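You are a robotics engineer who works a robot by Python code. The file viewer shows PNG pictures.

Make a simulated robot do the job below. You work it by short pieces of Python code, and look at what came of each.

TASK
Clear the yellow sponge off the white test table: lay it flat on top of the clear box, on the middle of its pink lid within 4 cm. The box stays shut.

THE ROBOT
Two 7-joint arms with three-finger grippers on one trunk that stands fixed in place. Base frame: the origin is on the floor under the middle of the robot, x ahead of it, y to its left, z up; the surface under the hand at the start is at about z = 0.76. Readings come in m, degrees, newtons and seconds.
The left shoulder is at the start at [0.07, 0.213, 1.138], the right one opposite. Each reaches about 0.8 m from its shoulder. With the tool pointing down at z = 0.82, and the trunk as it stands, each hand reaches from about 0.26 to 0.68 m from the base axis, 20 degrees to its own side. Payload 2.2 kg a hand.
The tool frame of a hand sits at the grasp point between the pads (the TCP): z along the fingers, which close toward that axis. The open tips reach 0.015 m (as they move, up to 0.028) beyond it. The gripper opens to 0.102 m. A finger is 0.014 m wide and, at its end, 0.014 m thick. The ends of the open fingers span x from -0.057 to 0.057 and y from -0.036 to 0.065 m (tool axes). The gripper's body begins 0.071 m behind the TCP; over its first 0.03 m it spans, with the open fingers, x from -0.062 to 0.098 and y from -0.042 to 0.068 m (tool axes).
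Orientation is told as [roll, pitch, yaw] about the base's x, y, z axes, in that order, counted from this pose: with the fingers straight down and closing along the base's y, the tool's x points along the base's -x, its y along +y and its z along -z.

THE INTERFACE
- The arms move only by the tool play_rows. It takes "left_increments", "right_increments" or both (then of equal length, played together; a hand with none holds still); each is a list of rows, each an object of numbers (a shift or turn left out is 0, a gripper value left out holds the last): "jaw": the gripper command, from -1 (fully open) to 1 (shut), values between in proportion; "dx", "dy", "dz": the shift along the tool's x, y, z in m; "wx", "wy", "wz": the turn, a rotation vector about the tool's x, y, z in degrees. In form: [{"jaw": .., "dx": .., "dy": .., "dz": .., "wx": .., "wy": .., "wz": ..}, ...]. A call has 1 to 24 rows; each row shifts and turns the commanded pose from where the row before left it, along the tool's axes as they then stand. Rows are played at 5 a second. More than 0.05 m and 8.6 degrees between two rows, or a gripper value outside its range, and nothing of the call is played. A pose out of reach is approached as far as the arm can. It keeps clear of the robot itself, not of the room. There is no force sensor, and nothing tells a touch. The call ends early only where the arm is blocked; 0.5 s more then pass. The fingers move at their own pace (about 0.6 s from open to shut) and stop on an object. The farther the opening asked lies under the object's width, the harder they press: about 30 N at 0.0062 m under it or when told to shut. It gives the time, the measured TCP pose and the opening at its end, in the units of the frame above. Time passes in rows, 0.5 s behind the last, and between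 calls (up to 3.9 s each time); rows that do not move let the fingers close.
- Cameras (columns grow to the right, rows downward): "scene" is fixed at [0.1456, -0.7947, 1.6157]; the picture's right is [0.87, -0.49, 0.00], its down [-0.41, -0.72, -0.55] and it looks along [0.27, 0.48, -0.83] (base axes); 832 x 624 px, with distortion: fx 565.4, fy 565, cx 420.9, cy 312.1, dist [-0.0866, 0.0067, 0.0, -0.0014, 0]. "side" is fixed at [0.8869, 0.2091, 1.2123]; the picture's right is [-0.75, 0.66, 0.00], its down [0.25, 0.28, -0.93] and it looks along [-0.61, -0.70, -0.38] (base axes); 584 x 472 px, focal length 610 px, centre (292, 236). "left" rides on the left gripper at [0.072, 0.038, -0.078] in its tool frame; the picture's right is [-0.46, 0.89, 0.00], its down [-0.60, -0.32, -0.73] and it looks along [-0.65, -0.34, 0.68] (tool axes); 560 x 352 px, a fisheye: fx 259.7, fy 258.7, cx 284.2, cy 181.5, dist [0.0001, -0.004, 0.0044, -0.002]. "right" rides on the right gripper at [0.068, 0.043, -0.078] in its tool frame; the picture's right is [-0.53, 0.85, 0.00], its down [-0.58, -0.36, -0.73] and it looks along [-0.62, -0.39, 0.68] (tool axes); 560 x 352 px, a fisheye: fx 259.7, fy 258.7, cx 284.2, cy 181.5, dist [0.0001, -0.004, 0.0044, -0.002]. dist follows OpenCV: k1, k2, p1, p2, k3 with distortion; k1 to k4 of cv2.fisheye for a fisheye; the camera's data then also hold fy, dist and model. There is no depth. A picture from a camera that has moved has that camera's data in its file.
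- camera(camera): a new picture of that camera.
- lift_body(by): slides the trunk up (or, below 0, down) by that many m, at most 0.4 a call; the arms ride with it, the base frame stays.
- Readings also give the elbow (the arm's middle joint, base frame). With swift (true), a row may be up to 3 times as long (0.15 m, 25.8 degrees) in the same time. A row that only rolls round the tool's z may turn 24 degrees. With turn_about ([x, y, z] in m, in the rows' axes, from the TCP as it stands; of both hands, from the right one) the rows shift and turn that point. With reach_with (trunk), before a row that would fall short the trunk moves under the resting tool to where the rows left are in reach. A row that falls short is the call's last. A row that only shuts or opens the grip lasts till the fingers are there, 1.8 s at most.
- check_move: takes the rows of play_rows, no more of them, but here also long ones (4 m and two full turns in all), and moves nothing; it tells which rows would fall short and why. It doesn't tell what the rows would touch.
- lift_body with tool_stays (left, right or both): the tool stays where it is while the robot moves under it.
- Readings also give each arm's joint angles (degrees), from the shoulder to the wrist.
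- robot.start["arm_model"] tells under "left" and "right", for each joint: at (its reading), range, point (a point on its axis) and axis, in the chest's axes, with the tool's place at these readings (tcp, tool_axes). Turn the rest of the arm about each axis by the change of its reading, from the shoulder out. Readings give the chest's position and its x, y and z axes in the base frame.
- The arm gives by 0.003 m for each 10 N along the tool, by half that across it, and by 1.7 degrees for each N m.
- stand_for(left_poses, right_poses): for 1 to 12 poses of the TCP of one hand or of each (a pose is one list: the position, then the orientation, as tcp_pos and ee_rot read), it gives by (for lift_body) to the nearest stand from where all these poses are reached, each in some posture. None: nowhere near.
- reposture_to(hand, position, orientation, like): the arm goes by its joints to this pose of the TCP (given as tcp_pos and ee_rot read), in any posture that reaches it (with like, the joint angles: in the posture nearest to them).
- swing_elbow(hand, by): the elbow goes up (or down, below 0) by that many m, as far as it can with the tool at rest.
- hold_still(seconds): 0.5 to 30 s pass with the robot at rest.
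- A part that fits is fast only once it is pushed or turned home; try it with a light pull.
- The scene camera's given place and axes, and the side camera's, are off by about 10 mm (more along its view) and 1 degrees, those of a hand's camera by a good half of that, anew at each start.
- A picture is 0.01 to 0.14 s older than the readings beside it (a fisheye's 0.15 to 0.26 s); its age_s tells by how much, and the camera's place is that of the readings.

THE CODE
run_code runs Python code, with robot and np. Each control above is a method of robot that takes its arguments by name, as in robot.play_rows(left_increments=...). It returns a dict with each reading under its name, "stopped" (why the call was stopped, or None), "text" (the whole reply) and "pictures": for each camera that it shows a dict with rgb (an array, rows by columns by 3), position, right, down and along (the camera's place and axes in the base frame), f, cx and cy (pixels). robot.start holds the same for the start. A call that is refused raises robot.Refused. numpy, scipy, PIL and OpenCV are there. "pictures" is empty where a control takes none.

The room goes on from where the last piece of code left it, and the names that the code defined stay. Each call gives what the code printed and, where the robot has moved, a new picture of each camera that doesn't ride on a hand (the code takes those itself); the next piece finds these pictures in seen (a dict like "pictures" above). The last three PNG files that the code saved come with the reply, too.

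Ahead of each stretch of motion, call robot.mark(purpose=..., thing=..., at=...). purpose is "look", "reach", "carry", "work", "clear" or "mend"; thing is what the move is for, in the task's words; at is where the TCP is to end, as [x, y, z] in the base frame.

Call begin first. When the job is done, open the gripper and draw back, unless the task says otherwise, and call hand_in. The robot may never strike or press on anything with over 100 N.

Request:
begin()

```text
The code runs in /workdir/runs/start0.
time: 0.0
left_tcp_pos: [0.4135, -0.0319, 1.0871]
left_ee_rot: [0.0, 0.0, 0.1]
left_finger_gap: 0.0999
left_joint angles: [101.1, 7.6, -72.1, 89.8, -78.4, 109.1, -94.1]
left_elbow: [0.3666, 0.2279, 1.206]
right_tcp_pos: [0.2759, -0.4114, 1.0526]
right_ee_rot: [0.0, 0.0, 0.0]
right_finger_gap: 0.0996
right_joint angles: [29.8, 129.0, -25.8, 126.5, 122.8, -78.4, 14.3]
right_elbow: [0.0026, -0.4537, 1.3078]
trunk travel left (down, up): [-0.675, 0.265]
chest position: [0.0011, -0.0007, 1.1376]
chest axes: [[1.0, 0.0, 0.0], [0.0, 1.0, 0.0], [0.0, 0.0, 1.0]]
at 0 s; pictures: scene, side
```

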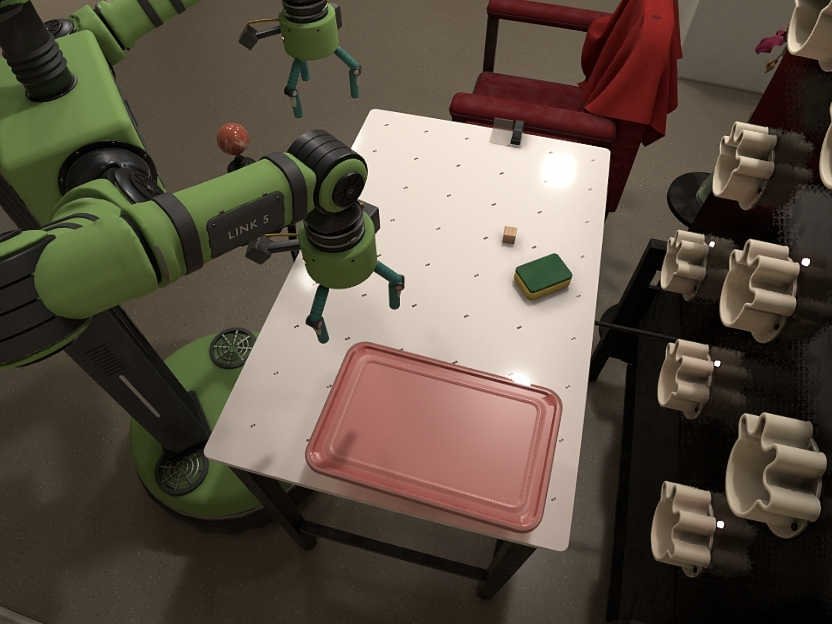

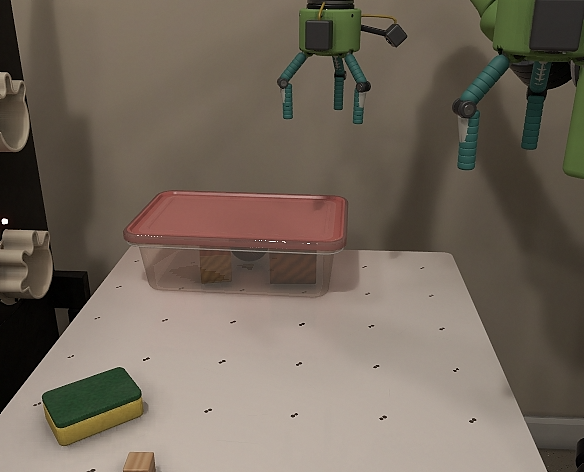

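```python
from PIL import Image
import cv2, json
print(robot.start.keys())
print(robot.start["arm_model"])
P={}
for c in ["scene","side","left","right"]:
    r=robot.camera(camera=c)
    p=r["pictures"][c]; P[c]=p
    print(c,{k:v for k,v in p.items() if k!='rgb'})
    Image.fromarray(p['rgb']).save(f"{c}0.png")
im=Image.fromarray(P['scene']['rgb']).crop((280,200,620,560)).resize((1360,1440),Image.LANCZOS); im.save("scene_crop.png")
im=Image.fromarray(P['side']['rgb']).crop((0,170,400,472)).resize((1600,1208),Image.LANCZOS); im.save("side_crop.png")
a=np.vstack([P['left']['rgb'],P['right']['rgb']]); Image.fromarray(a).resize((1120,1408),Image.LANCZOS).save("hands.png")
```

```text
dict_keys(['stopped', 'text', 'time', 'left_tcp_pos', 'left_ee_rot', 'left_finger_gap', 'left_joint angles', 'left_elbow', 'right_tcp_pos', 'right_ee_rot', 'right_finger_gap', 'right_joint angles', 'right_elbow', 'trunk travel left (down, up)', 'chest position', 'chest axes', 'pictures', 'arm_model'])
{'left': {'at': [101.12, 7.6, -72.07, 89.78, -78.42, 109.07, -94.12], 'range': [[-66.0, 170.0], [-23.0, 147.0], [-147.0, 147.0], [2.0, 144.0], [-164.0, 164.0], [-115.0, 115.0], [-172.0, 172.0]], 'point': [[0.07, 0.1462, 0.0], [0.07, 0.2133, 0.0], [0.158, 0.2252, 0.0173], [0.3652, 0.2261, 0.067], [0.3992, 0.146, 0.1016], [0.412, -0.0324, 0.1635], [0.4121, -0.0324, 0.1085]], 'axis': [[0.0, -1.0, 0.0], [-0.1928, 0.0, 0.9812], [-0.9726, -0.1323, -0.1911], [0.2234, -0.3052, -0.9257], [-0.0679, 0.9425, -0.3271], [0.9974, 0.072, 0.0002], [-0.0002, 0.0003, 1.0]], 'slides': [False, False, False, False, False, False, False], 'tcp': [0.4121, -0.0325, -0.05], 'tool_axes': [[-1.0, -0.0002, -0.0002], [-0.0002, 1.0, -0.0003], [0.0002, -0.0003, -1.0]]}, 'right': {'at': [29.78, 129.05, -25.77, 126.46, 122.83, -78.4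, 14.29], 'range': [[-66.0, 170.0], [-23.0, 147.0], [-147.0, 147.0], [2.0, 144.0], [-164.0, 164.0], [-115.0, 115.0], [-172.0, 172.0]], 'point': [[0.07, -0.1462, 0.0], [0.07, -0.2133, 0.0], [0.0417, -0.2836, 0.0495], [0.0029, -0.4554, 0.1693], [0.0965, -0.4565, 0.1667], [0.2762, -0.4108, 0.1287], [0.2762, -0.4108, 0.0737]], 'axis': [[0.0, -1.0, 0.0], [-0.868, 0.0, -0.4966], [-0.3129, -0.7766, 0.5468], [0.0299, 0.5673, 0.823], [0.9494, 0.2413, -0.2009], [0.2464, -0.9692, 0.0003], [0.0003, -0.0002, -1.0]], 'slides': [False, False, False, False, False, False, False], 'tcp': [0.2763, -0.4109, -0.0848], 'tool_axes': [[-1.0, 0.0004, -0.0003], [0.0004, 1.0, -0.0002], [0.0003, -0.0002, -1.0]]}}
scene {'position': array([ 0.1456, -0.7947,  1.6157]), 'right': array([ 0.8698, -0.4935,  0.    ]), 'down': array([-0.411 , -0.7244, -0.5535]), 'along': array([ 0.2732,  0.4814, -0.8328]), 'f': 565.4, 'cx': 420.9, 'cy': 312.1, 'fy': 565.0, 'dist': array([-0.0866,  0.0067,  0.    , -0.0014,  0.    ]), 'model': 'radial', 'age_s': 0.031}
side {'position': array([0.8869, 0.2091, 1.2123]), 'right': array([-0.753,  0.658,  0.   ]), 'down': array([ 0.2482,  0.2841, -0.9261]), 'along': array([-0.6094, -0.6974, -0.3772]), 'f': 610.5, 'cx': 292.0, 'cy': 236.0, 'age_s': 0.035}
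left {'position': array([0.3404, 0.0047, 1.1663]), 'right': array([4.650e-01, 8.853e-01, 1.000e-04]), 'down': array([ 0.6039, -0.3172,  0.7312]), 'along': array([ 0.6475, -0.3399, -0.6821]), 'f': 259.7, 'cx': 284.2, 'cy': 181.5, 'fy': 258.7, 'dist': array([ 0.0001, -0.004 ,  0.0044, -0.002 ]), 'model': 'fisheye', 'age_s': 0.198}
right {'position': array([ 0.2083, -0.3675,  1.1319]), 'right': array([5.347e-01, 8.451e-01, 8.000e-04]), 'down': array([ 0.5769, -0.3657,  0.7303]), 'along': array([ 0.6175, -0.39  , -0.6831]), 'f': 259.7, 'cx': 284.2, 'cy': 181.5, 'fy': 258.7, 'dist': array([ 0.0001, -0.004 ,  0.0044, -0.002 ]), 'model': 'fisheye', 'age_s': 0.226}
at 0 s; pictures: scene_crop.png, side_crop.png, hands.png
```

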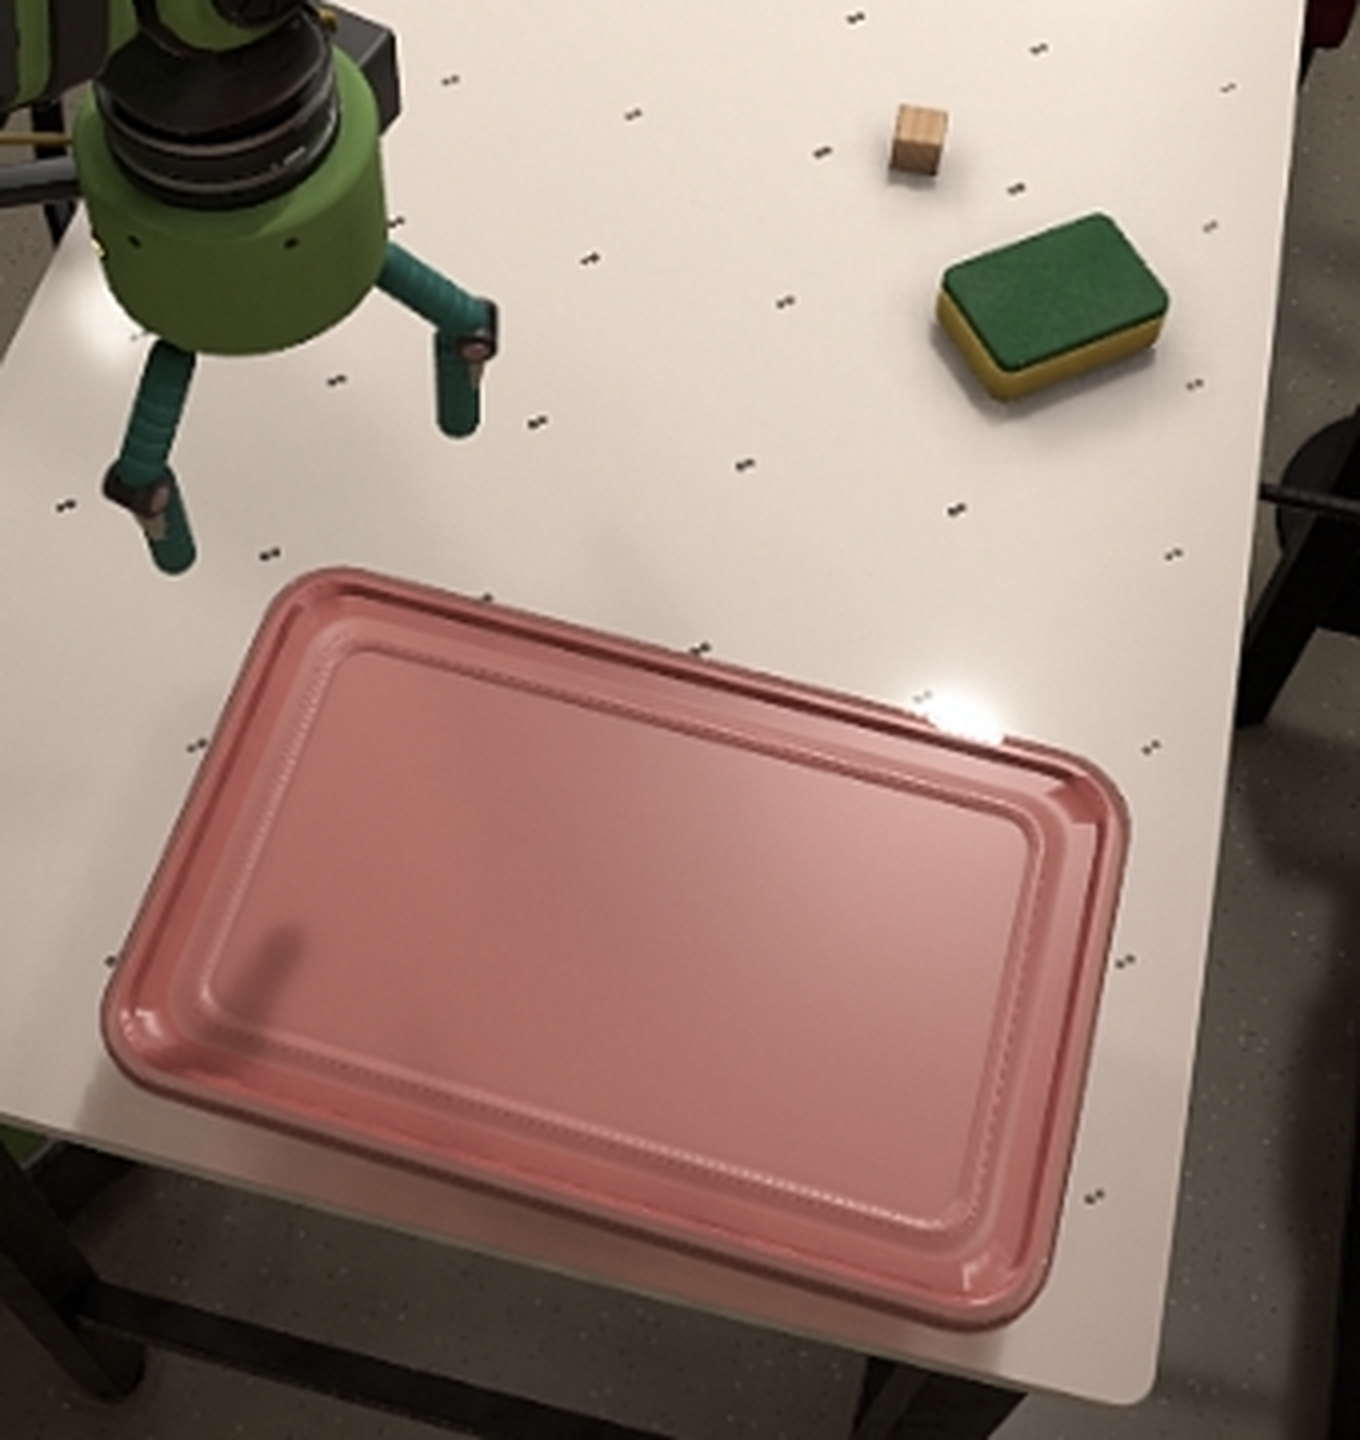

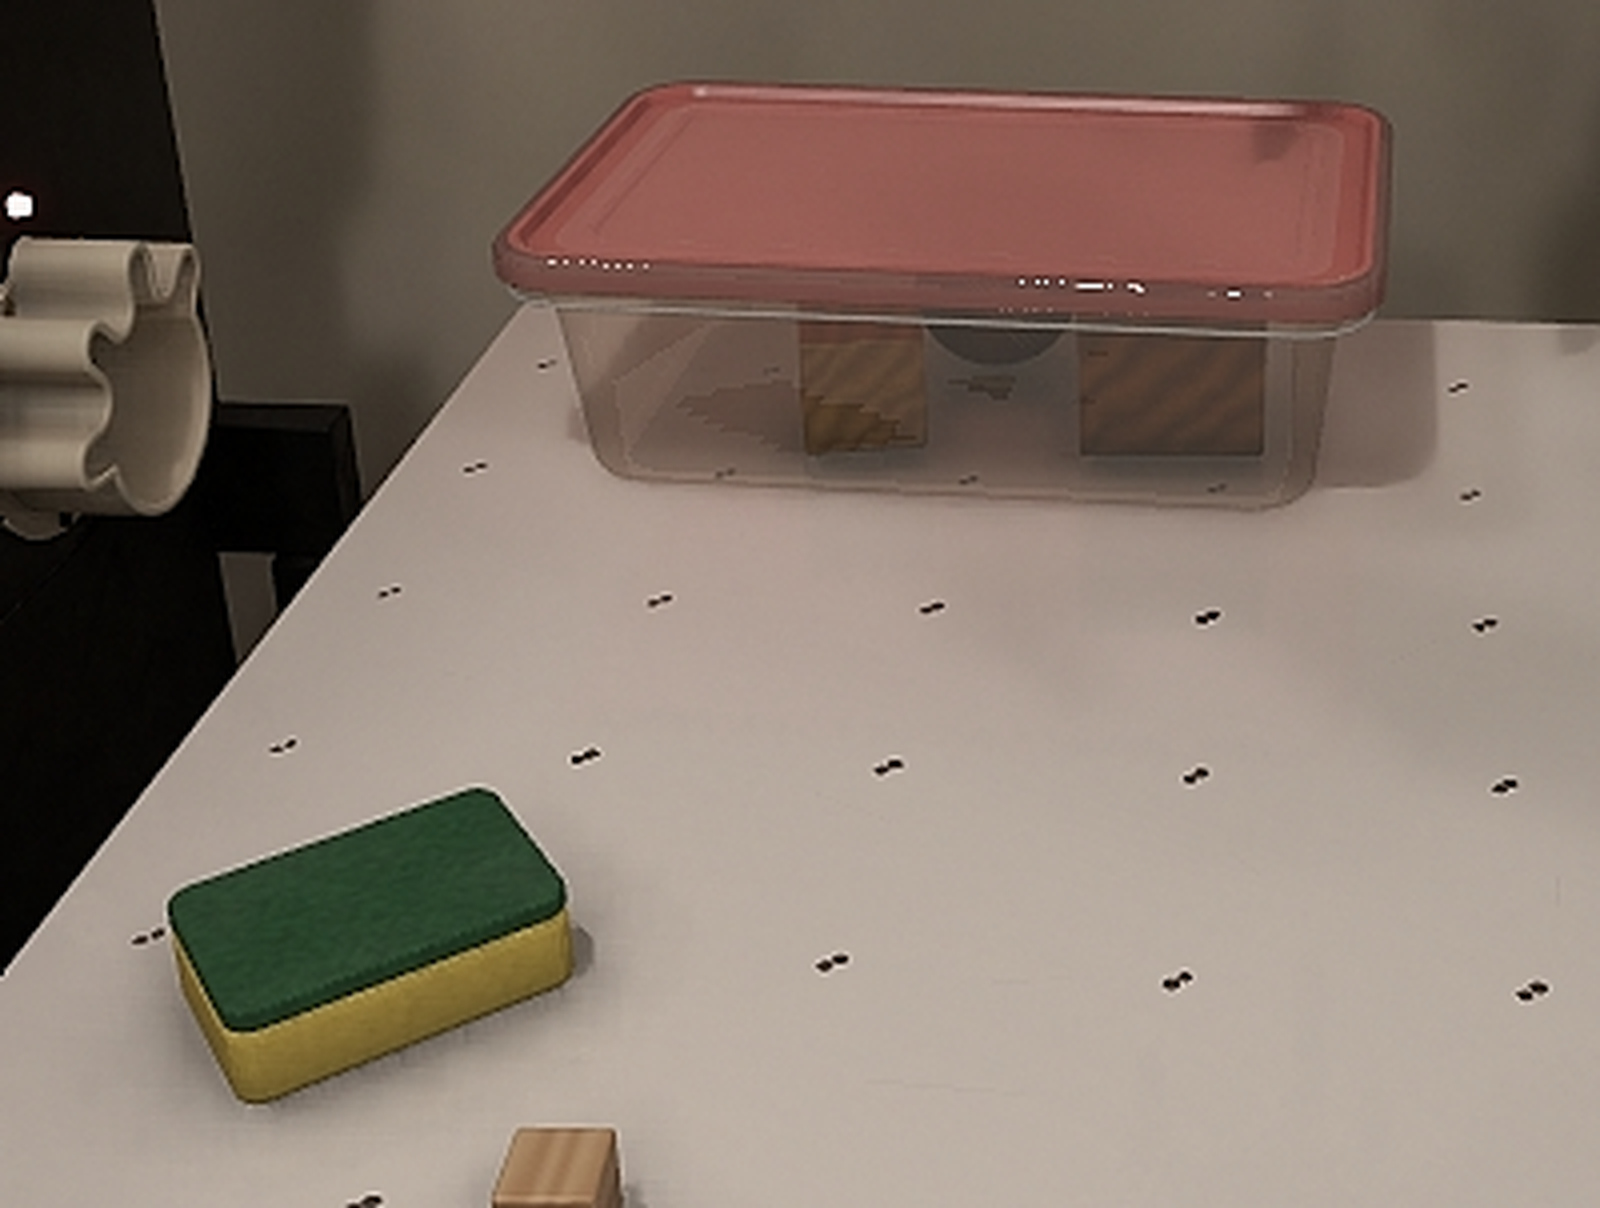

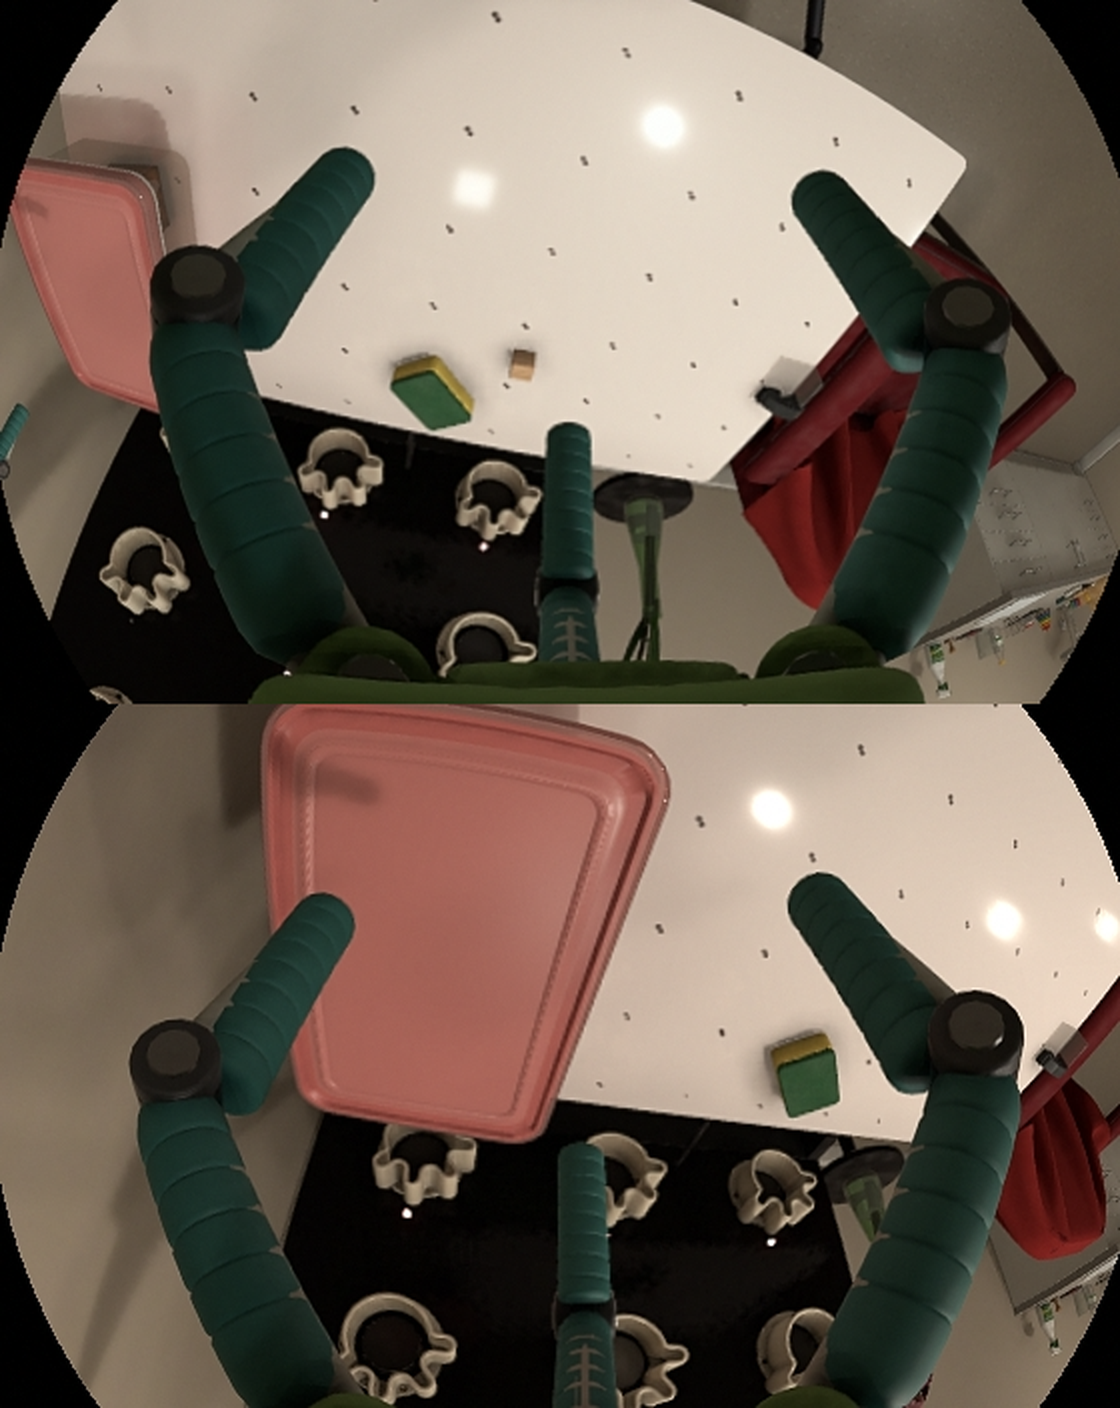

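```python
def ray(p,u,v):
    fx=p['f']; fy=p.get('fy',fx)
    K=np.array([[fx,0,p['cx']],[0,fy,p['cy']],[0,0,1.]])
    pt=np.array([[[u,v]]],float)
    m=p.get('model')
    if m=='fisheye': x,y=cv2.fisheye.undistortPoints(pt,K,np.array(p['dist'],float))[0,0]
    elif m=='radial': x,y=cv2.undistortPoints(pt,K,np.array(p['dist'],float))[0,0]
    else: x,y=(u-p['cx'])/fx,(v-p['cy'])/fy
    d=x*np.array(p['right'])+y*np.array(p['down'])+np.array(p['along'])
    return np.array(p['position'],float),d/np.linalg.norm(d)
def proj(p,X):
    X=np.atleast_2d(X).astype(float)
    R=np.array([p['right'],p['down'],p['along']],float)
    c=(X-np.array(p['position']))@R.T
    fx=p['f']; fy=p.get('fy',fx)
    K=np.array([[fx,0,p['cx']],[0,fy,p['cy']],[0,0,1.]])
    m=p.get('model')
    if m=='fisheye': o=cv2.fisheye.projectPoints(c[:,None,:].copy(),np.zeros(3),np.zeros(3),K,np.array(p['dist'],float))[0][:,0]
    elif m=='radial': o=cv2.projectPoints(c.copy(),np.zeros(3),np.zeros(3),K,np.array(p['dist'],float))[0][:,0]
    else: o=np.c_[c[:,0]/c[:,2]*fx+p['cx'],c[:,1]/c[:,2]*fy+p['cy']]
    return o
def onz(p,u,v,z):
    o,d=ray(p,u,v); return o+d*(z-o[2])/d[2]
def tri(rs):
    A=np.zeros((3,3)); b=np.zeros(3)
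    for o,d in rs:
        M=np.eye(3)-np.outer(d,d); A+=M; b+=M@o
    X=np.linalg.solve(A,b)
    return X,[round(float(np.linalg.norm(np.cross(X-o,d))),4) for o,d in rs]
def crop(p,box,s):
    return Image.fromarray(p['rgb']).crop(box).resize(((box[2]-box[0])*s,(box[3]-box[1])*s),Image.BICUBIC)
ims=[crop(P['scene'],(490,215,590,315),8),crop(P['side'],(30,350,190,472),5),crop(P['left'],(180,150,280,250),8),crop(P['right'],(355,135,455,235),8)]
W=Image.new('RGB',(1600,1600))
for i,im in enumerate(ims): W.paste(im,((i%2)*800,(i//2)*800))
W.save('sp.png')
# green centroid
def green(p,box):
    a=p['rgb'].astype(int)
    m=(a[...,1]>a[...,0]+12)&(a[...,1]>a[...,2]+5)
    mm=np.zeros_like(m); mm[box[1]:box[3],box[0]:box[2]]=m[box[1]:box[3],box[0]:box[2]]
    return mm
G={'scene':green(P['scene'],(505,245,580,305)),'side':green(P['side'],(30,350,190,472)),'left':green(P['left'],(190,170,245,220)),'right':green(P['right'],(380,160,425,212))}
rs=[]
for c,m in G.items():
    v,u=np.nonzero(m); print(c,len(u),u.mean(),v.mean()); rs.append(ray(P[c],u.mean(),v.mean()))
X,e=tri(rs); print(X,e)
for c,m in G.items():
    v,u=np.nonzero(m)
    pts=np.array([onz(P[c],a,b,X[2])[:2] for a,b in zip(u,v)])
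    print(c,cv2.minAreaRect((pts*1000).astype(np.float32)))
```

```text
scene 1270 543.4842519685039 272.18346456692916
side 3243 90.26611162503855 396.38421214924455
left 627 215.00478468899522 200.26634768740033
right 688 404.3982558139535 189.45348837209303
[ 0.6753058  -0.35598309  0.78963382] [0.0166, 0.0124, 0.0033, 0.002]
scene ((658.4662475585938, -351.42242431640625), (62.00035095214844, 90.88117218017578), 84.77003479003906)
side ((683.1564331054688, -364.83154296875), (70.2897720336914, 94.59080505371094), 84.37720489501953)
left ((682.5202026367188, -359.67236328125), (63.73576354980469, 94.65413665771484), 85.0152816772461)
right ((681.8565673828125, -357.2825012207031), (61.53463363647461, 92.88459777832031), 84.54393005371094)
at 0 s; pictures: sp.png
```

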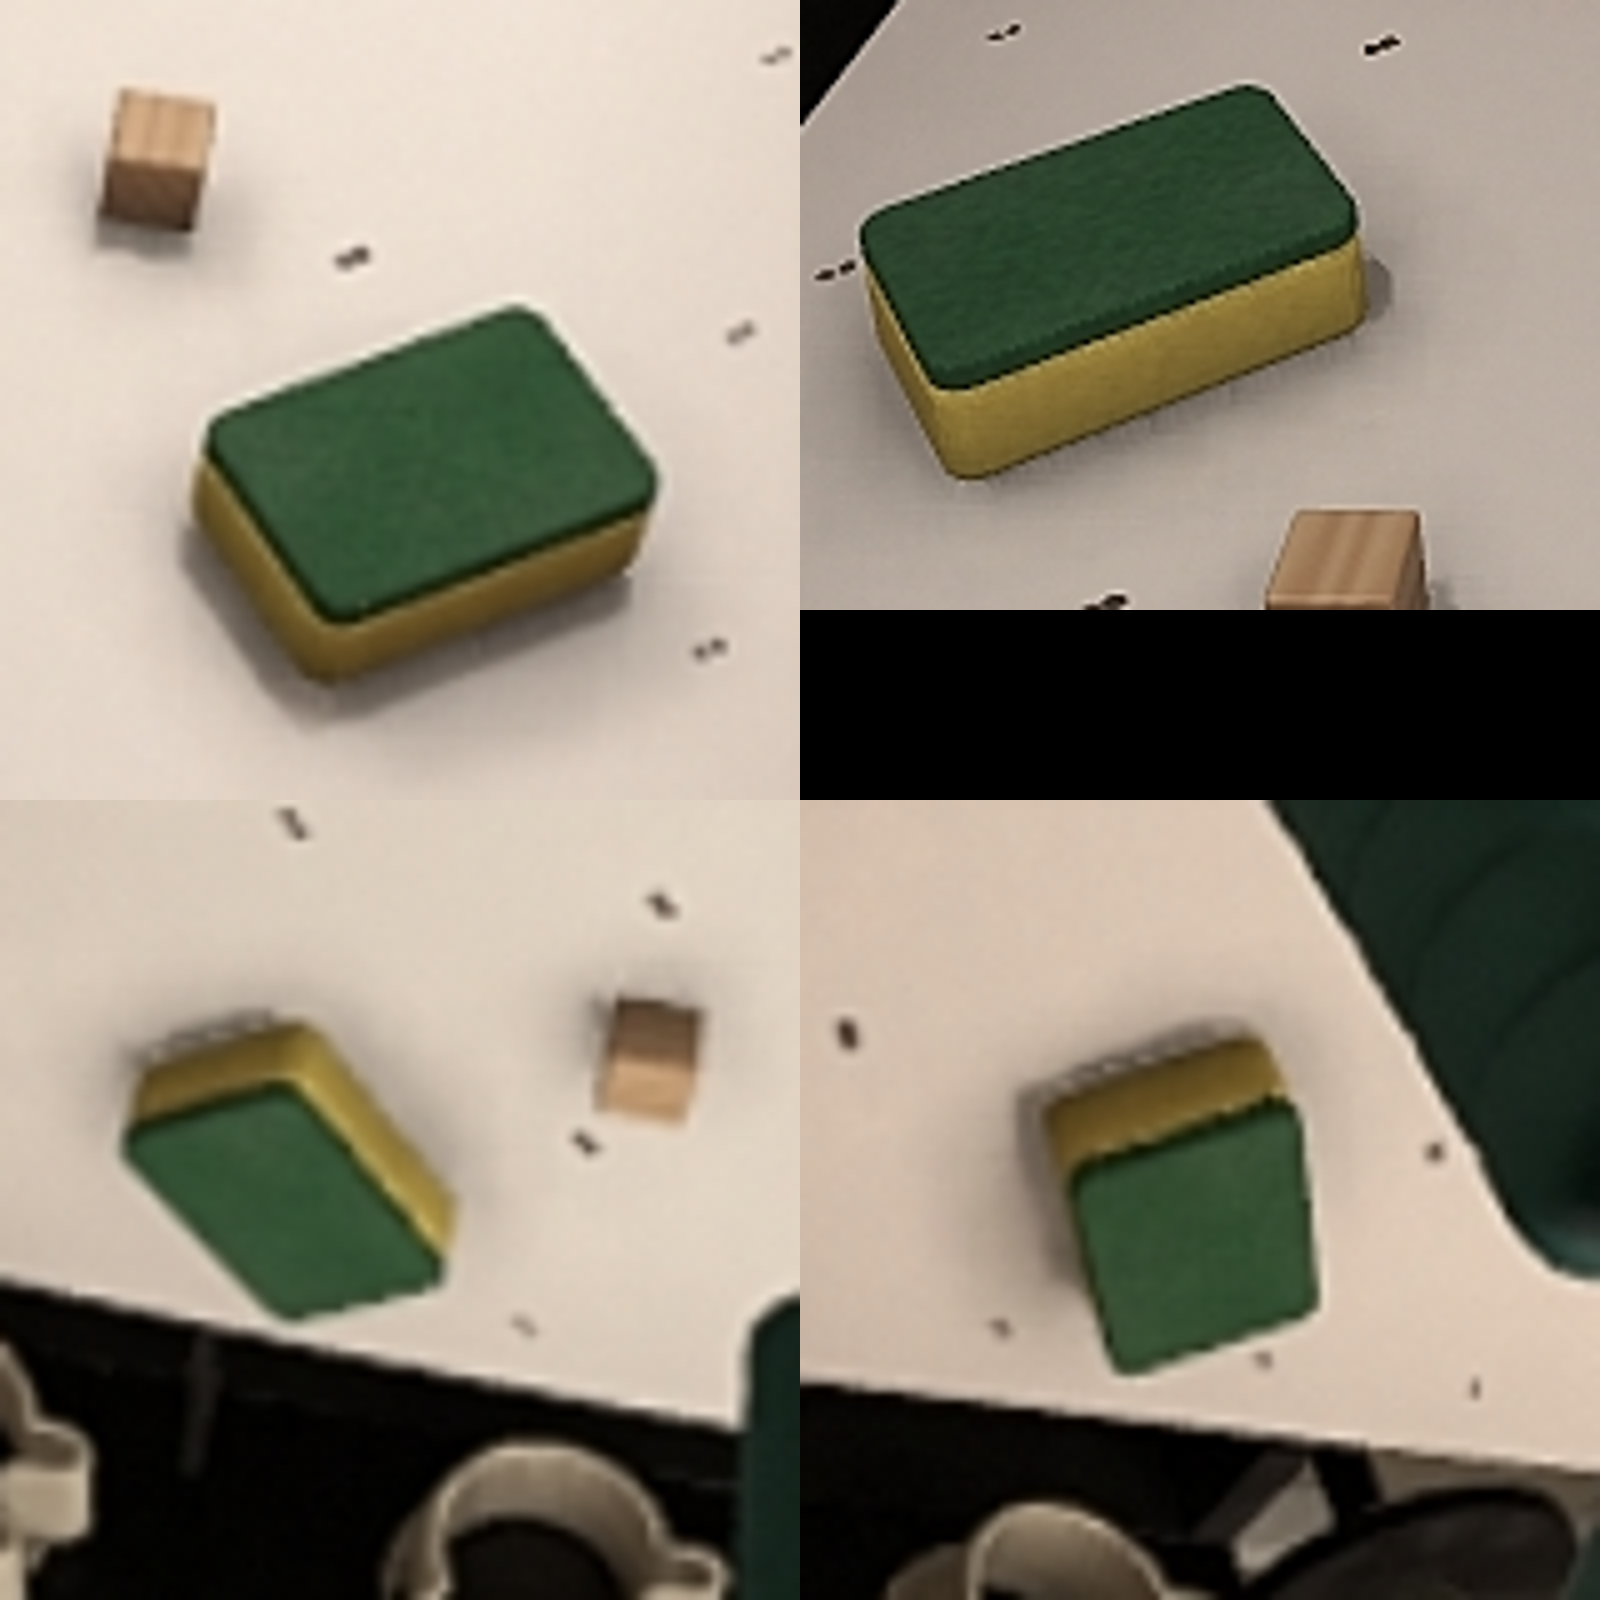

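```python
from scipy import ndimage as ndi
def dots(p,k=9,thr=0.80,minb=110):
    g=p['rgb'].astype(float).mean(2)
    bg=cv2.medianBlur(g.astype(np.uint8),k*2+1).astype(float)
    r=g/np.maximum(bg,1)
    m=(r<thr)&(bg>minb)
    md=ndi.binary_dilation(m,iterations=2)
    lab,n=ndi.label(md)
    out=[]
    for i,s in enumerate(ndi.find_objects(lab)):
        h=s[0].stop-s[0].start; w=s[1].stop-s[1].start
        if h>14 or w>18: continue
        w8=np.clip(0.95-r[s],0,1)*(lab[s]==i+1)
        vv,uu=np.mgrid[s]
        out.append(((uu*w8).sum()/w8.sum(),(vv*w8).sum()/w8.sum()))
    return np.array(out)
D={}
import matplotlib; matplotlib.use('Agg')
```

```text
Traceback (most recent call last):
  File "code3", line 19, in <module>
    import matplotlib; matplotlib.use('Agg')
    ^^^^^^^^^^^^^^^^^
ModuleNotFoundError: No module named 'matplotlib'
at 0 s; pictures: none, as the robot has not moved
```

```python
from PIL import ImageDraw
D={}
W=Image.new('RGB',(1200,1400),'white'); dr=ImageDraw.Draw(W)
cols={'scene':'red','side':'blue','left':'green','right':'orange'}
for c in P:
    d=dots(P[c],thr=0.85,minb=100)
    X=np.array([onz(P[c],u,v,0.76) for u,v in d])
    ok=(X[:,0]>0.05)&(X[:,0]<1.0)&(X[:,1]>-0.8)&(X[:,1]<0.3)
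    D[c]=(d[ok],X[ok]); print(c,ok.sum())
    for x in X[ok]:
        a,b=x[0]*1200,(0.3-x[1])*1200
        dr.ellipse((a-4,b-4,a+4,b+4),fill=cols[c])
W.save('dots.png')
```

```text
scene 67
side 37
left 54
right 38
at 0 s; pictures: dots.png
```

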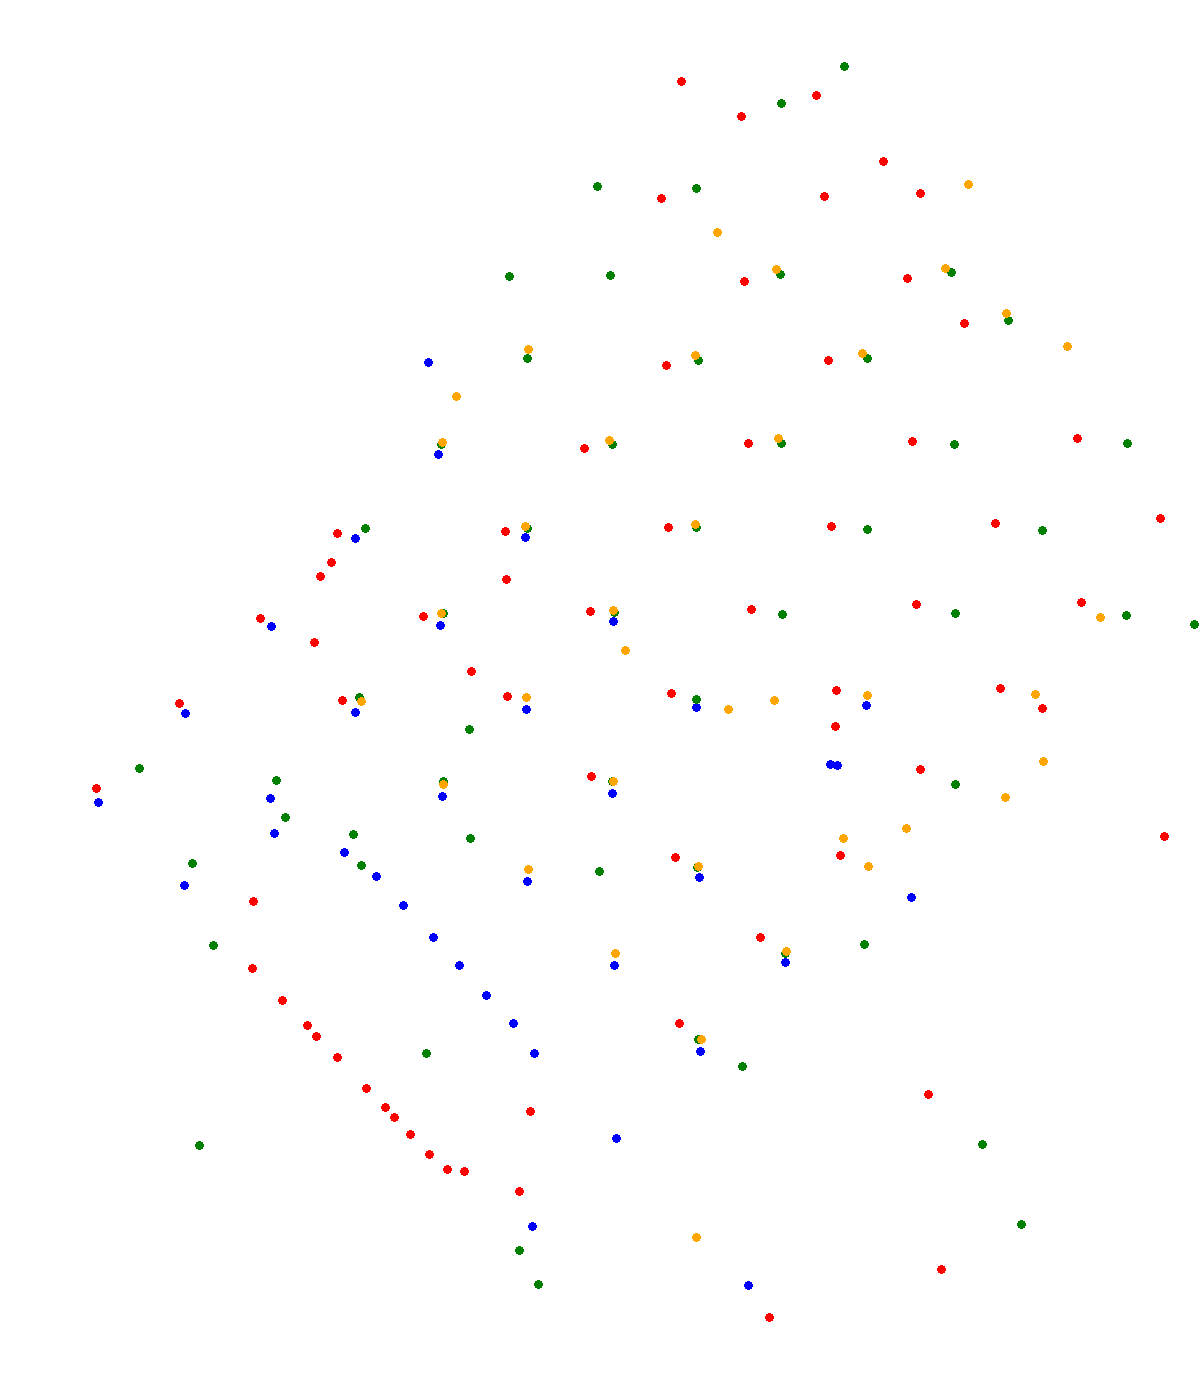

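```python
from scipy.optimize import least_squares
from scipy.spatial.transform import Rotation as Rot
def adj(p,x):
    q=dict(p); R=Rot.from_rotvec(x[3:6]).as_matrix()
    q['position']=np.array(p['position'])+x[:3]
    for k in ('right','down','along'): q[k]=R@np.array(p[k])
    return q
def grid(g,ij):
    c,s=np.cos(g[3]),np.sin(g[3])
    return np.c_[g[0]+g[4]*(c*ij[:,0]-s*ij[:,1]),g[1]+g[4]*(s*ij[:,0]+c*ij[:,1]),np.full(len(ij),g[2])]
def toij(g,X):
    c,s=np.cos(g[3]),np.sin(g[3]); d=(X[:,:2]-g[:2])/g[4]
    return np.c_[c*d[:,0]+s*d[:,1],-s*d[:,0]+c*d[:,1]]
g0=np.array([696/1200,0.3-698/1200,0.76,np.pi/4,0.1005])
cams=list(P)
x=np.r_[g0,np.zeros(24)]
for it,tol in enumerate([None,0.08,0.05]):
    M={}
    for i,c in enumerate(cams):
        q=adj(P[c],x[5+6*i:11+6*i]); d=D[c][0]
        X=np.array([onz(q,u,v,x[2]) for u,v in d])
        if it==0 and c=='scene': X[:,0]=X[:,0]+0.02+(X[:,0]-0.56)*0.04
        ij=toij(x[:5],X); e=np.linalg.norm(ij-np.round(ij),axis=1)
        ok=e<(tol or 0.15); M[c]=(d[ok],np.round(ij[ok]))
    def res(x):
        r=[]
        for i,c in enumerate(cams):
            y=x[5+6*i:11+6*i]; q=adj(P[c],y)
            r.append(((proj(q,grid(x[:5],M[c][1]))-M[c][0])/0.4).ravel())
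            s=1 if c in('scene','side') else 0.55
            r.append(y[:3]/(0.008*s)); r.append(y[3:]/np.radians(0.8*s))
        return np.concatenate(r)
    sol=least_squares(res,x,loss='soft_l1',f_scale=2,x_scale=0.01); x=sol.x
    print(it,{c:len(M[c][0]) for c in cams},x[:5].round(4))
Q={}
for i,c in enumerate(cams):
    y=x[5+6*i:11+6*i]; Q[c]=adj(P[c],y)
    e=np.linalg.norm(proj(Q[c],grid(x[:5],M[c][1]))-M[c][0],axis=1)
    print(c,y[:3].round(4),np.degrees(y[3:]).round(2),np.median(e).round(2),e.max().round(2))
cov=np.linalg.inv(sol.jac.T@sol.jac); print(np.sqrt(np.diag(cov))[:5])
xba=x.copy()
rs=[]
for c,m in G.items():
    v,u=np.nonzero(m); rs.append(ray(Q[c],u.mean(),v.mean()))
X,e=tri(rs); print(X,e)
for c,m in G.items():
    v,u=np.nonzero(m)
    pts=np.array([onz(Q[c],a,b,X[2])[:2] for a,b in zip(u,v)])
    print(c,cv2.minAreaRect((pts*1000).astype(np.float32)))
```

```text
0 {'scene': 36, 'side': 22, 'left': 34, 'right': 24} [ 0.5773 -0.2784  0.7643  0.7945  0.0986]
1 {'scene': 38, 'side': 24, 'left': 34, 'right': 24} [ 0.5775 -0.2783  0.7642  0.7949  0.0986]
2 {'scene': 38, 'side': 24, 'left': 33, 'right': 23} [ 0.5772 -0.2783  0.7644  0.7949  0.0986]
scene [-0.0007 -0.0037  0.0159] [ 0.03 -0.27 -0.77] 0.36 2.48
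side [-0.0071 -0.0025 -0.0018] [ 0.29  0.02 -0.27] 0.33 2.25
left [ 0.001  -0.0017  0.0014] [0.01 0.56 0.36] 0.38 1.01
right [ 0.0012  0.0038 -0.0049] [ 0.04 -0.3  -0.05] 0.42 2.86
[0.00348871 0.00317134 0.00452799 0.00429432 0.00076415]
[ 0.67732478 -0.35421881  0.79085113] [0.0011, 0.0014, 0.0013, 0.001]
scene ((678.5900268554688, -352.4795837402344), (63.31345748901367, 93.04013061523438), 83.98747253417969)
side ((676.069091796875, -356.27130126953125), (68.83651733398438, 93.30667877197266), 84.17232513427734)
left ((679.3001708984375, -356.1383361816406), (63.26687240600586, 93.00865173339844), 85.91548156738281)
right ((679.75390625, -353.7951354980469), (60.871337890625, 92.53653717041016), 84.51738739013672)
at 0 s; pictures: none, as the robot has not moved
```

```python
crop(P['right'],(110,0,350,230),6).save('r_lid.png')
crop(P['side'],(115,180,365,305),6).save('s_lid.png')
crop(P['scene'],(295,330,575,545),5).save('c_lid.png')
```

```text
at 0 s; pictures: r_lid.png, s_lid.png, c_lid.png
```

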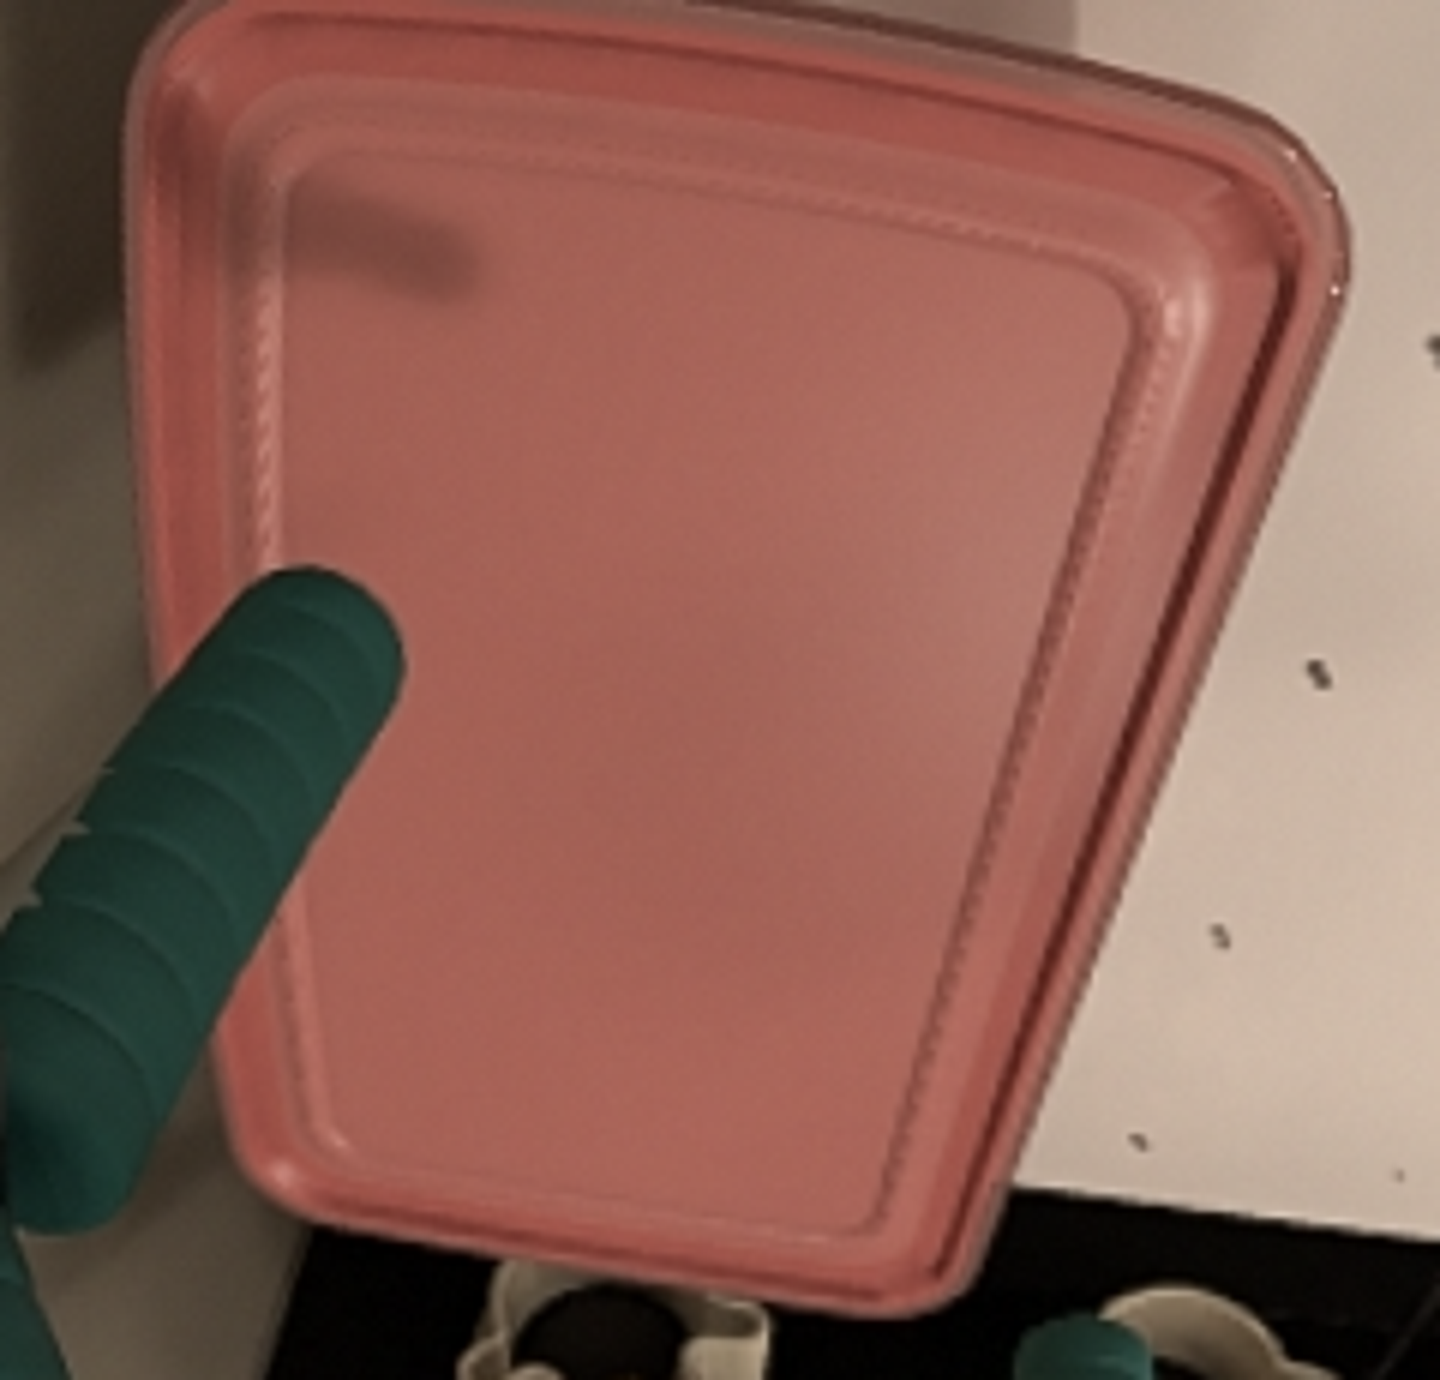

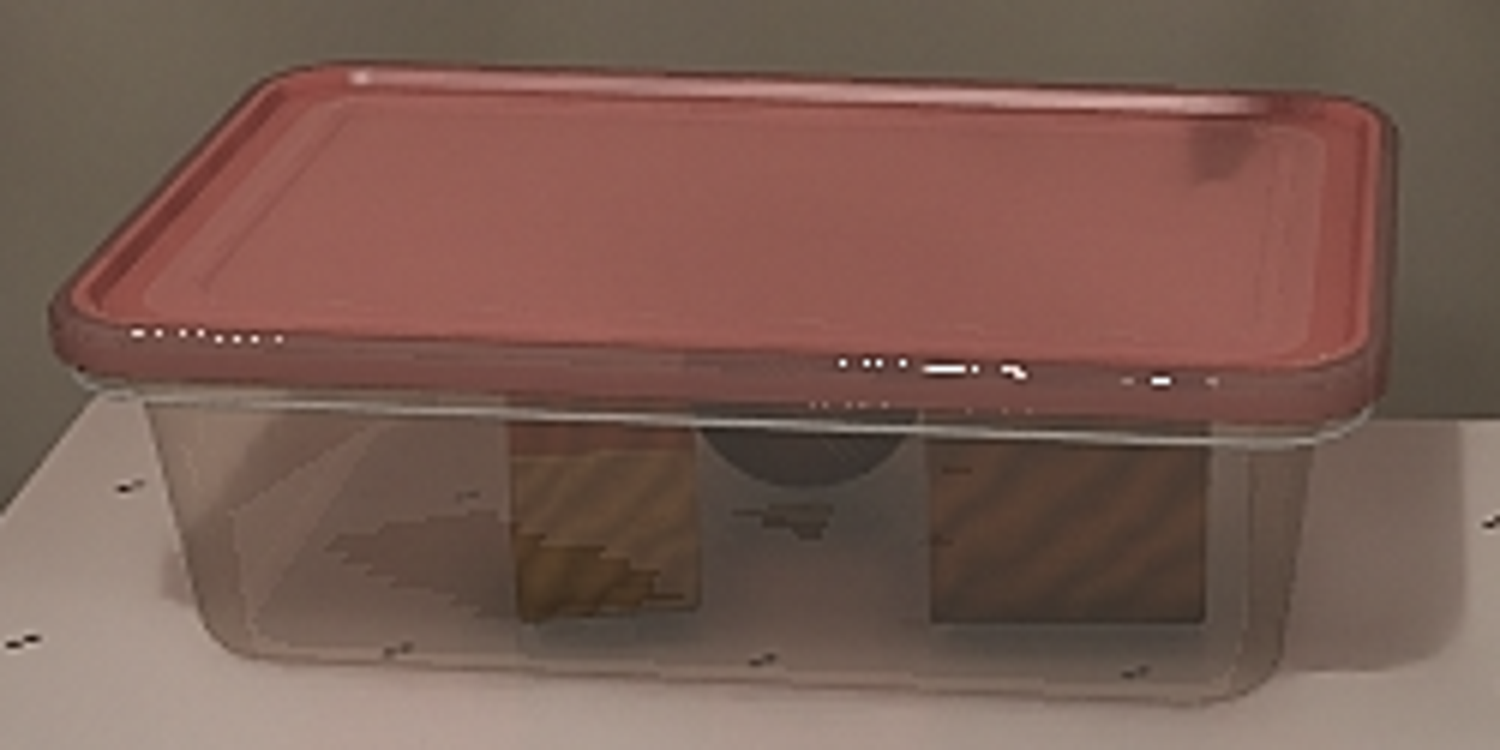

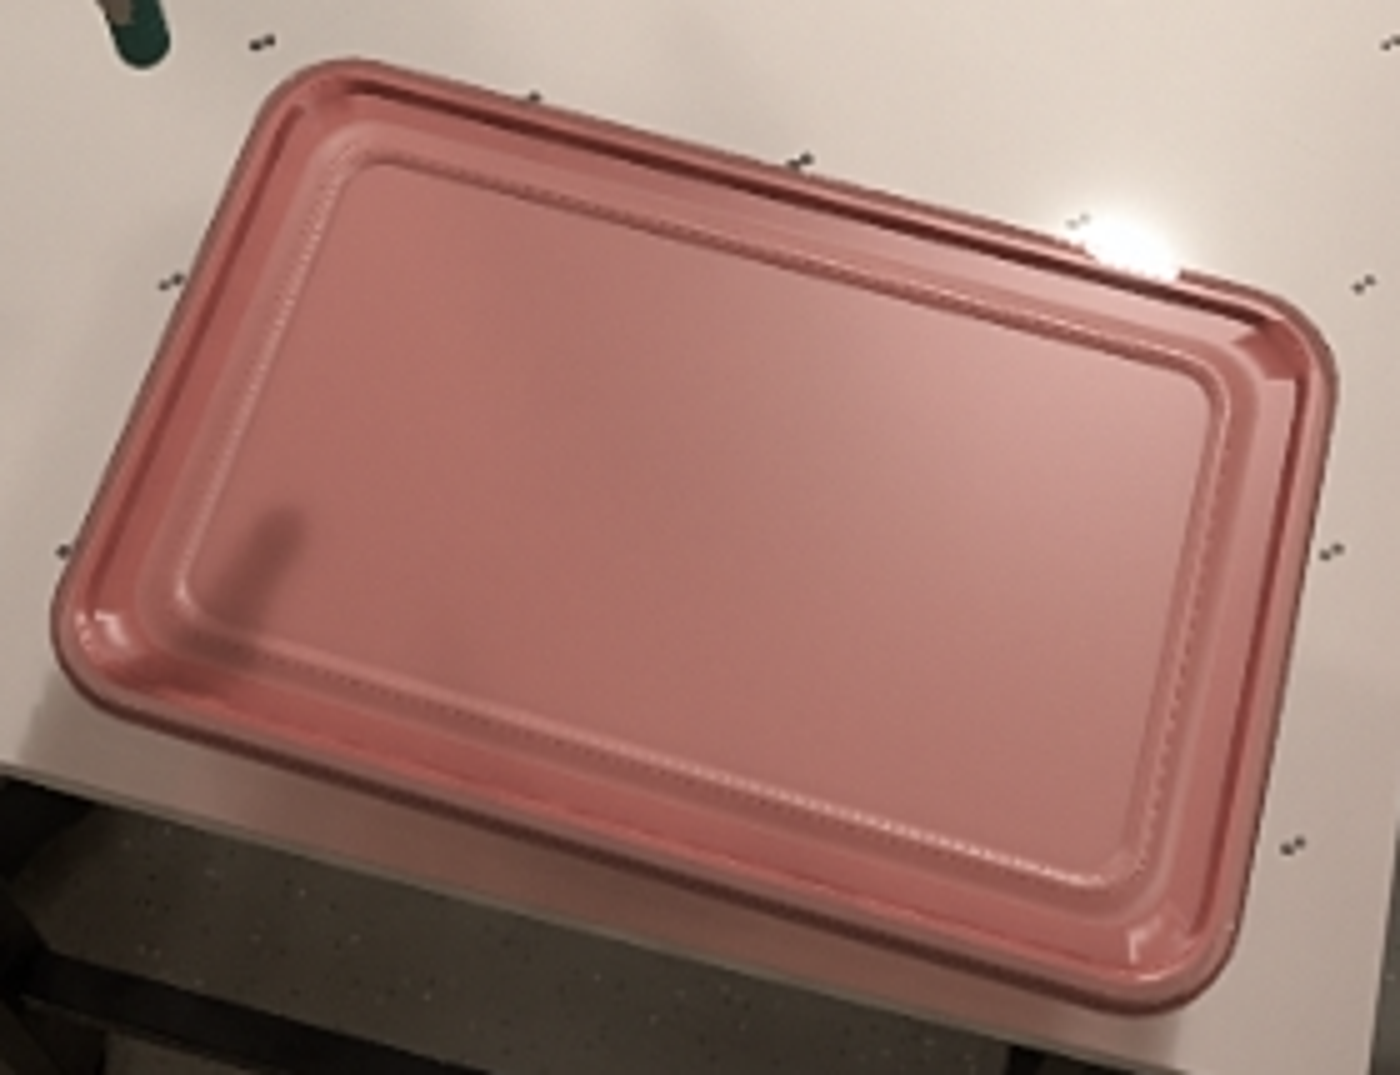

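```python
def px(c,pt):
    o,s={'scene':((295,330),5),'right':((110,0),6),'side':((115,180),6)}[c]
    return (o[0]+(pt[0]+.5)/s-.5,o[1]+(pt[1]+.5)/s-.5)
inner={'scene':{'N':[(420,160),(800,262),(1160,360)],'E':[(1220,440),(1185,650),(1148,830)],'S':[(300,665),(750,790),(1040,870)],'W':[(320,200),(255,370),(195,540)]},
'right':{'W':[(480,152),(800,192),(1040,245)],'N':[(1130,400),(1020,750),(905,1150)],'S':[(268,300),(268,500),(295,1030)],'E':[(500,1195),(800,1240)]},
'side':{'E':[(330,140),(270,205),(215,275)],'W':[(1280,170),(1270,270)],'S':[(500,110),(900,120)],'N':[(400,308),(900,328)]}}
outer={'scene':{'N':[(450,78),(900,195)],'E':[(1320,480),(1255,850)],'S':[(300,762),(900,945)],'W':[(215,200),(110,460)]},
'right':{'N':[(1280,440),(1060,1030)],'S':[(130,300),(145,600)],'E':[(500,1255),(800,1305)],'W':[(800,25),(1100,85)]},
'side':{'E':[(240,105),(120,235)],'W':[(1393,180),(1388,320)],'S':[(600,70),(1100,85)],'N':[(400,343),(1000,372)]}}
def fitrect(E):
    def res(y):
        r=[]
        c_,s_=np.cos(y[3]),np.sin(y[3])
        for c in E:
            for k,pts in E[c].items():
                for pt in pts:
                    X=onz(Q[c],*px(c,pt),y[2])[:2]-y[:2]
                    a=c_*X[0]+s_*X[1]; b=-s_*X[0]+c_*X[1]
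                    r.append({'E':a-y[4],'W':a+y[4],'N':b-y[5],'S':b+y[5]}[k]*(0.4 if c=='side' and k in 'NS' else 1))
        return np.array(r)
    s=least_squares(res,[0.38,-0.55,0.87,-0.8,0.15,0.09]); return s.x,np.abs(s.fun).mean(),np.abs(s.fun).max()
for E in (inner,outer): print(fitrect(E))
# cube
print(tri([ray(Q['scene'],490+165/8,215+125/8),ray(Q['side'],30+(1350-800)/5,350+557/5),ray(Q['left'],180+648/8,150+290/8)]))
# sponge height from side camera: top & bottom of near corner
a=onz(Q['side'],30+(965-800)/5,350+478/5,xba[2]); print(a)
for z in (0.790,0.793,0.796,0.799): print(z,(proj(Q['side'],[a[0],a[1],z])[0]-[30,350])*5+[800,0])
# where are the robot's fingertips
for h,t in (('left',robot.start['left_tcp_pos']),('right',robot.start['right_tcp_pos'])):
    t=np.array(t)
    for f in ([0,0.058,-0.015],[0.05,-0.029,-0.015],[-0.05,-0.029,-0.015]):
        print(h,f,proj(Q['scene'],t+f).round(1),proj(Q['side'],t+f).round(1))
```

```text
(array([ 0.32443573, -0.54300724,  0.86476235, -0.81682072,  0.13794518,
        0.07959477]), np.float64(0.0014231996358139015), np.float64(0.004861929924427272))
(array([ 0.32414919, -0.54251768,  0.86726947, -0.82186459,  0.16806316,
        0.10794111]), np.float64(0.0009361127960492653), np.float64(0.002508967061959383))
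(array([ 0.68565834, -0.23355069,  0.7881538 ]), [0.0012, 0.0016, 0.0005])
[ 0.7229145  -0.33044746  0.76436863]
0.79 [947.7090624  378.83133558]
0.793 [945.64520069 367.05271537]
0.796 [943.57380934 355.23112289]
0.799 [941.49484706 343.36632254]
left [0, 0.058, -0.015] [[309.8  78.6]] [[594.7 183.1]]
left [0.05, -0.029, -0.015] [[359.5  96. ]] [[458.8 170.7]]
left [-0.05, -0.029, -0.015] [[302.9 115.6]] [[522.9 150.5]]
right [0, 0.058, -0.015] [[334.4 278.5]] [[352.6 123.5]]
right [0.05, -0.029, -0.015] [[399.7 309.9]] [[282.5 118.5]]
right [-0.05, -0.029, -0.015] [[328.1 344.1]] [[333.2 109.7]]
at 0 s; pictures: none, as the robot has not moved
```

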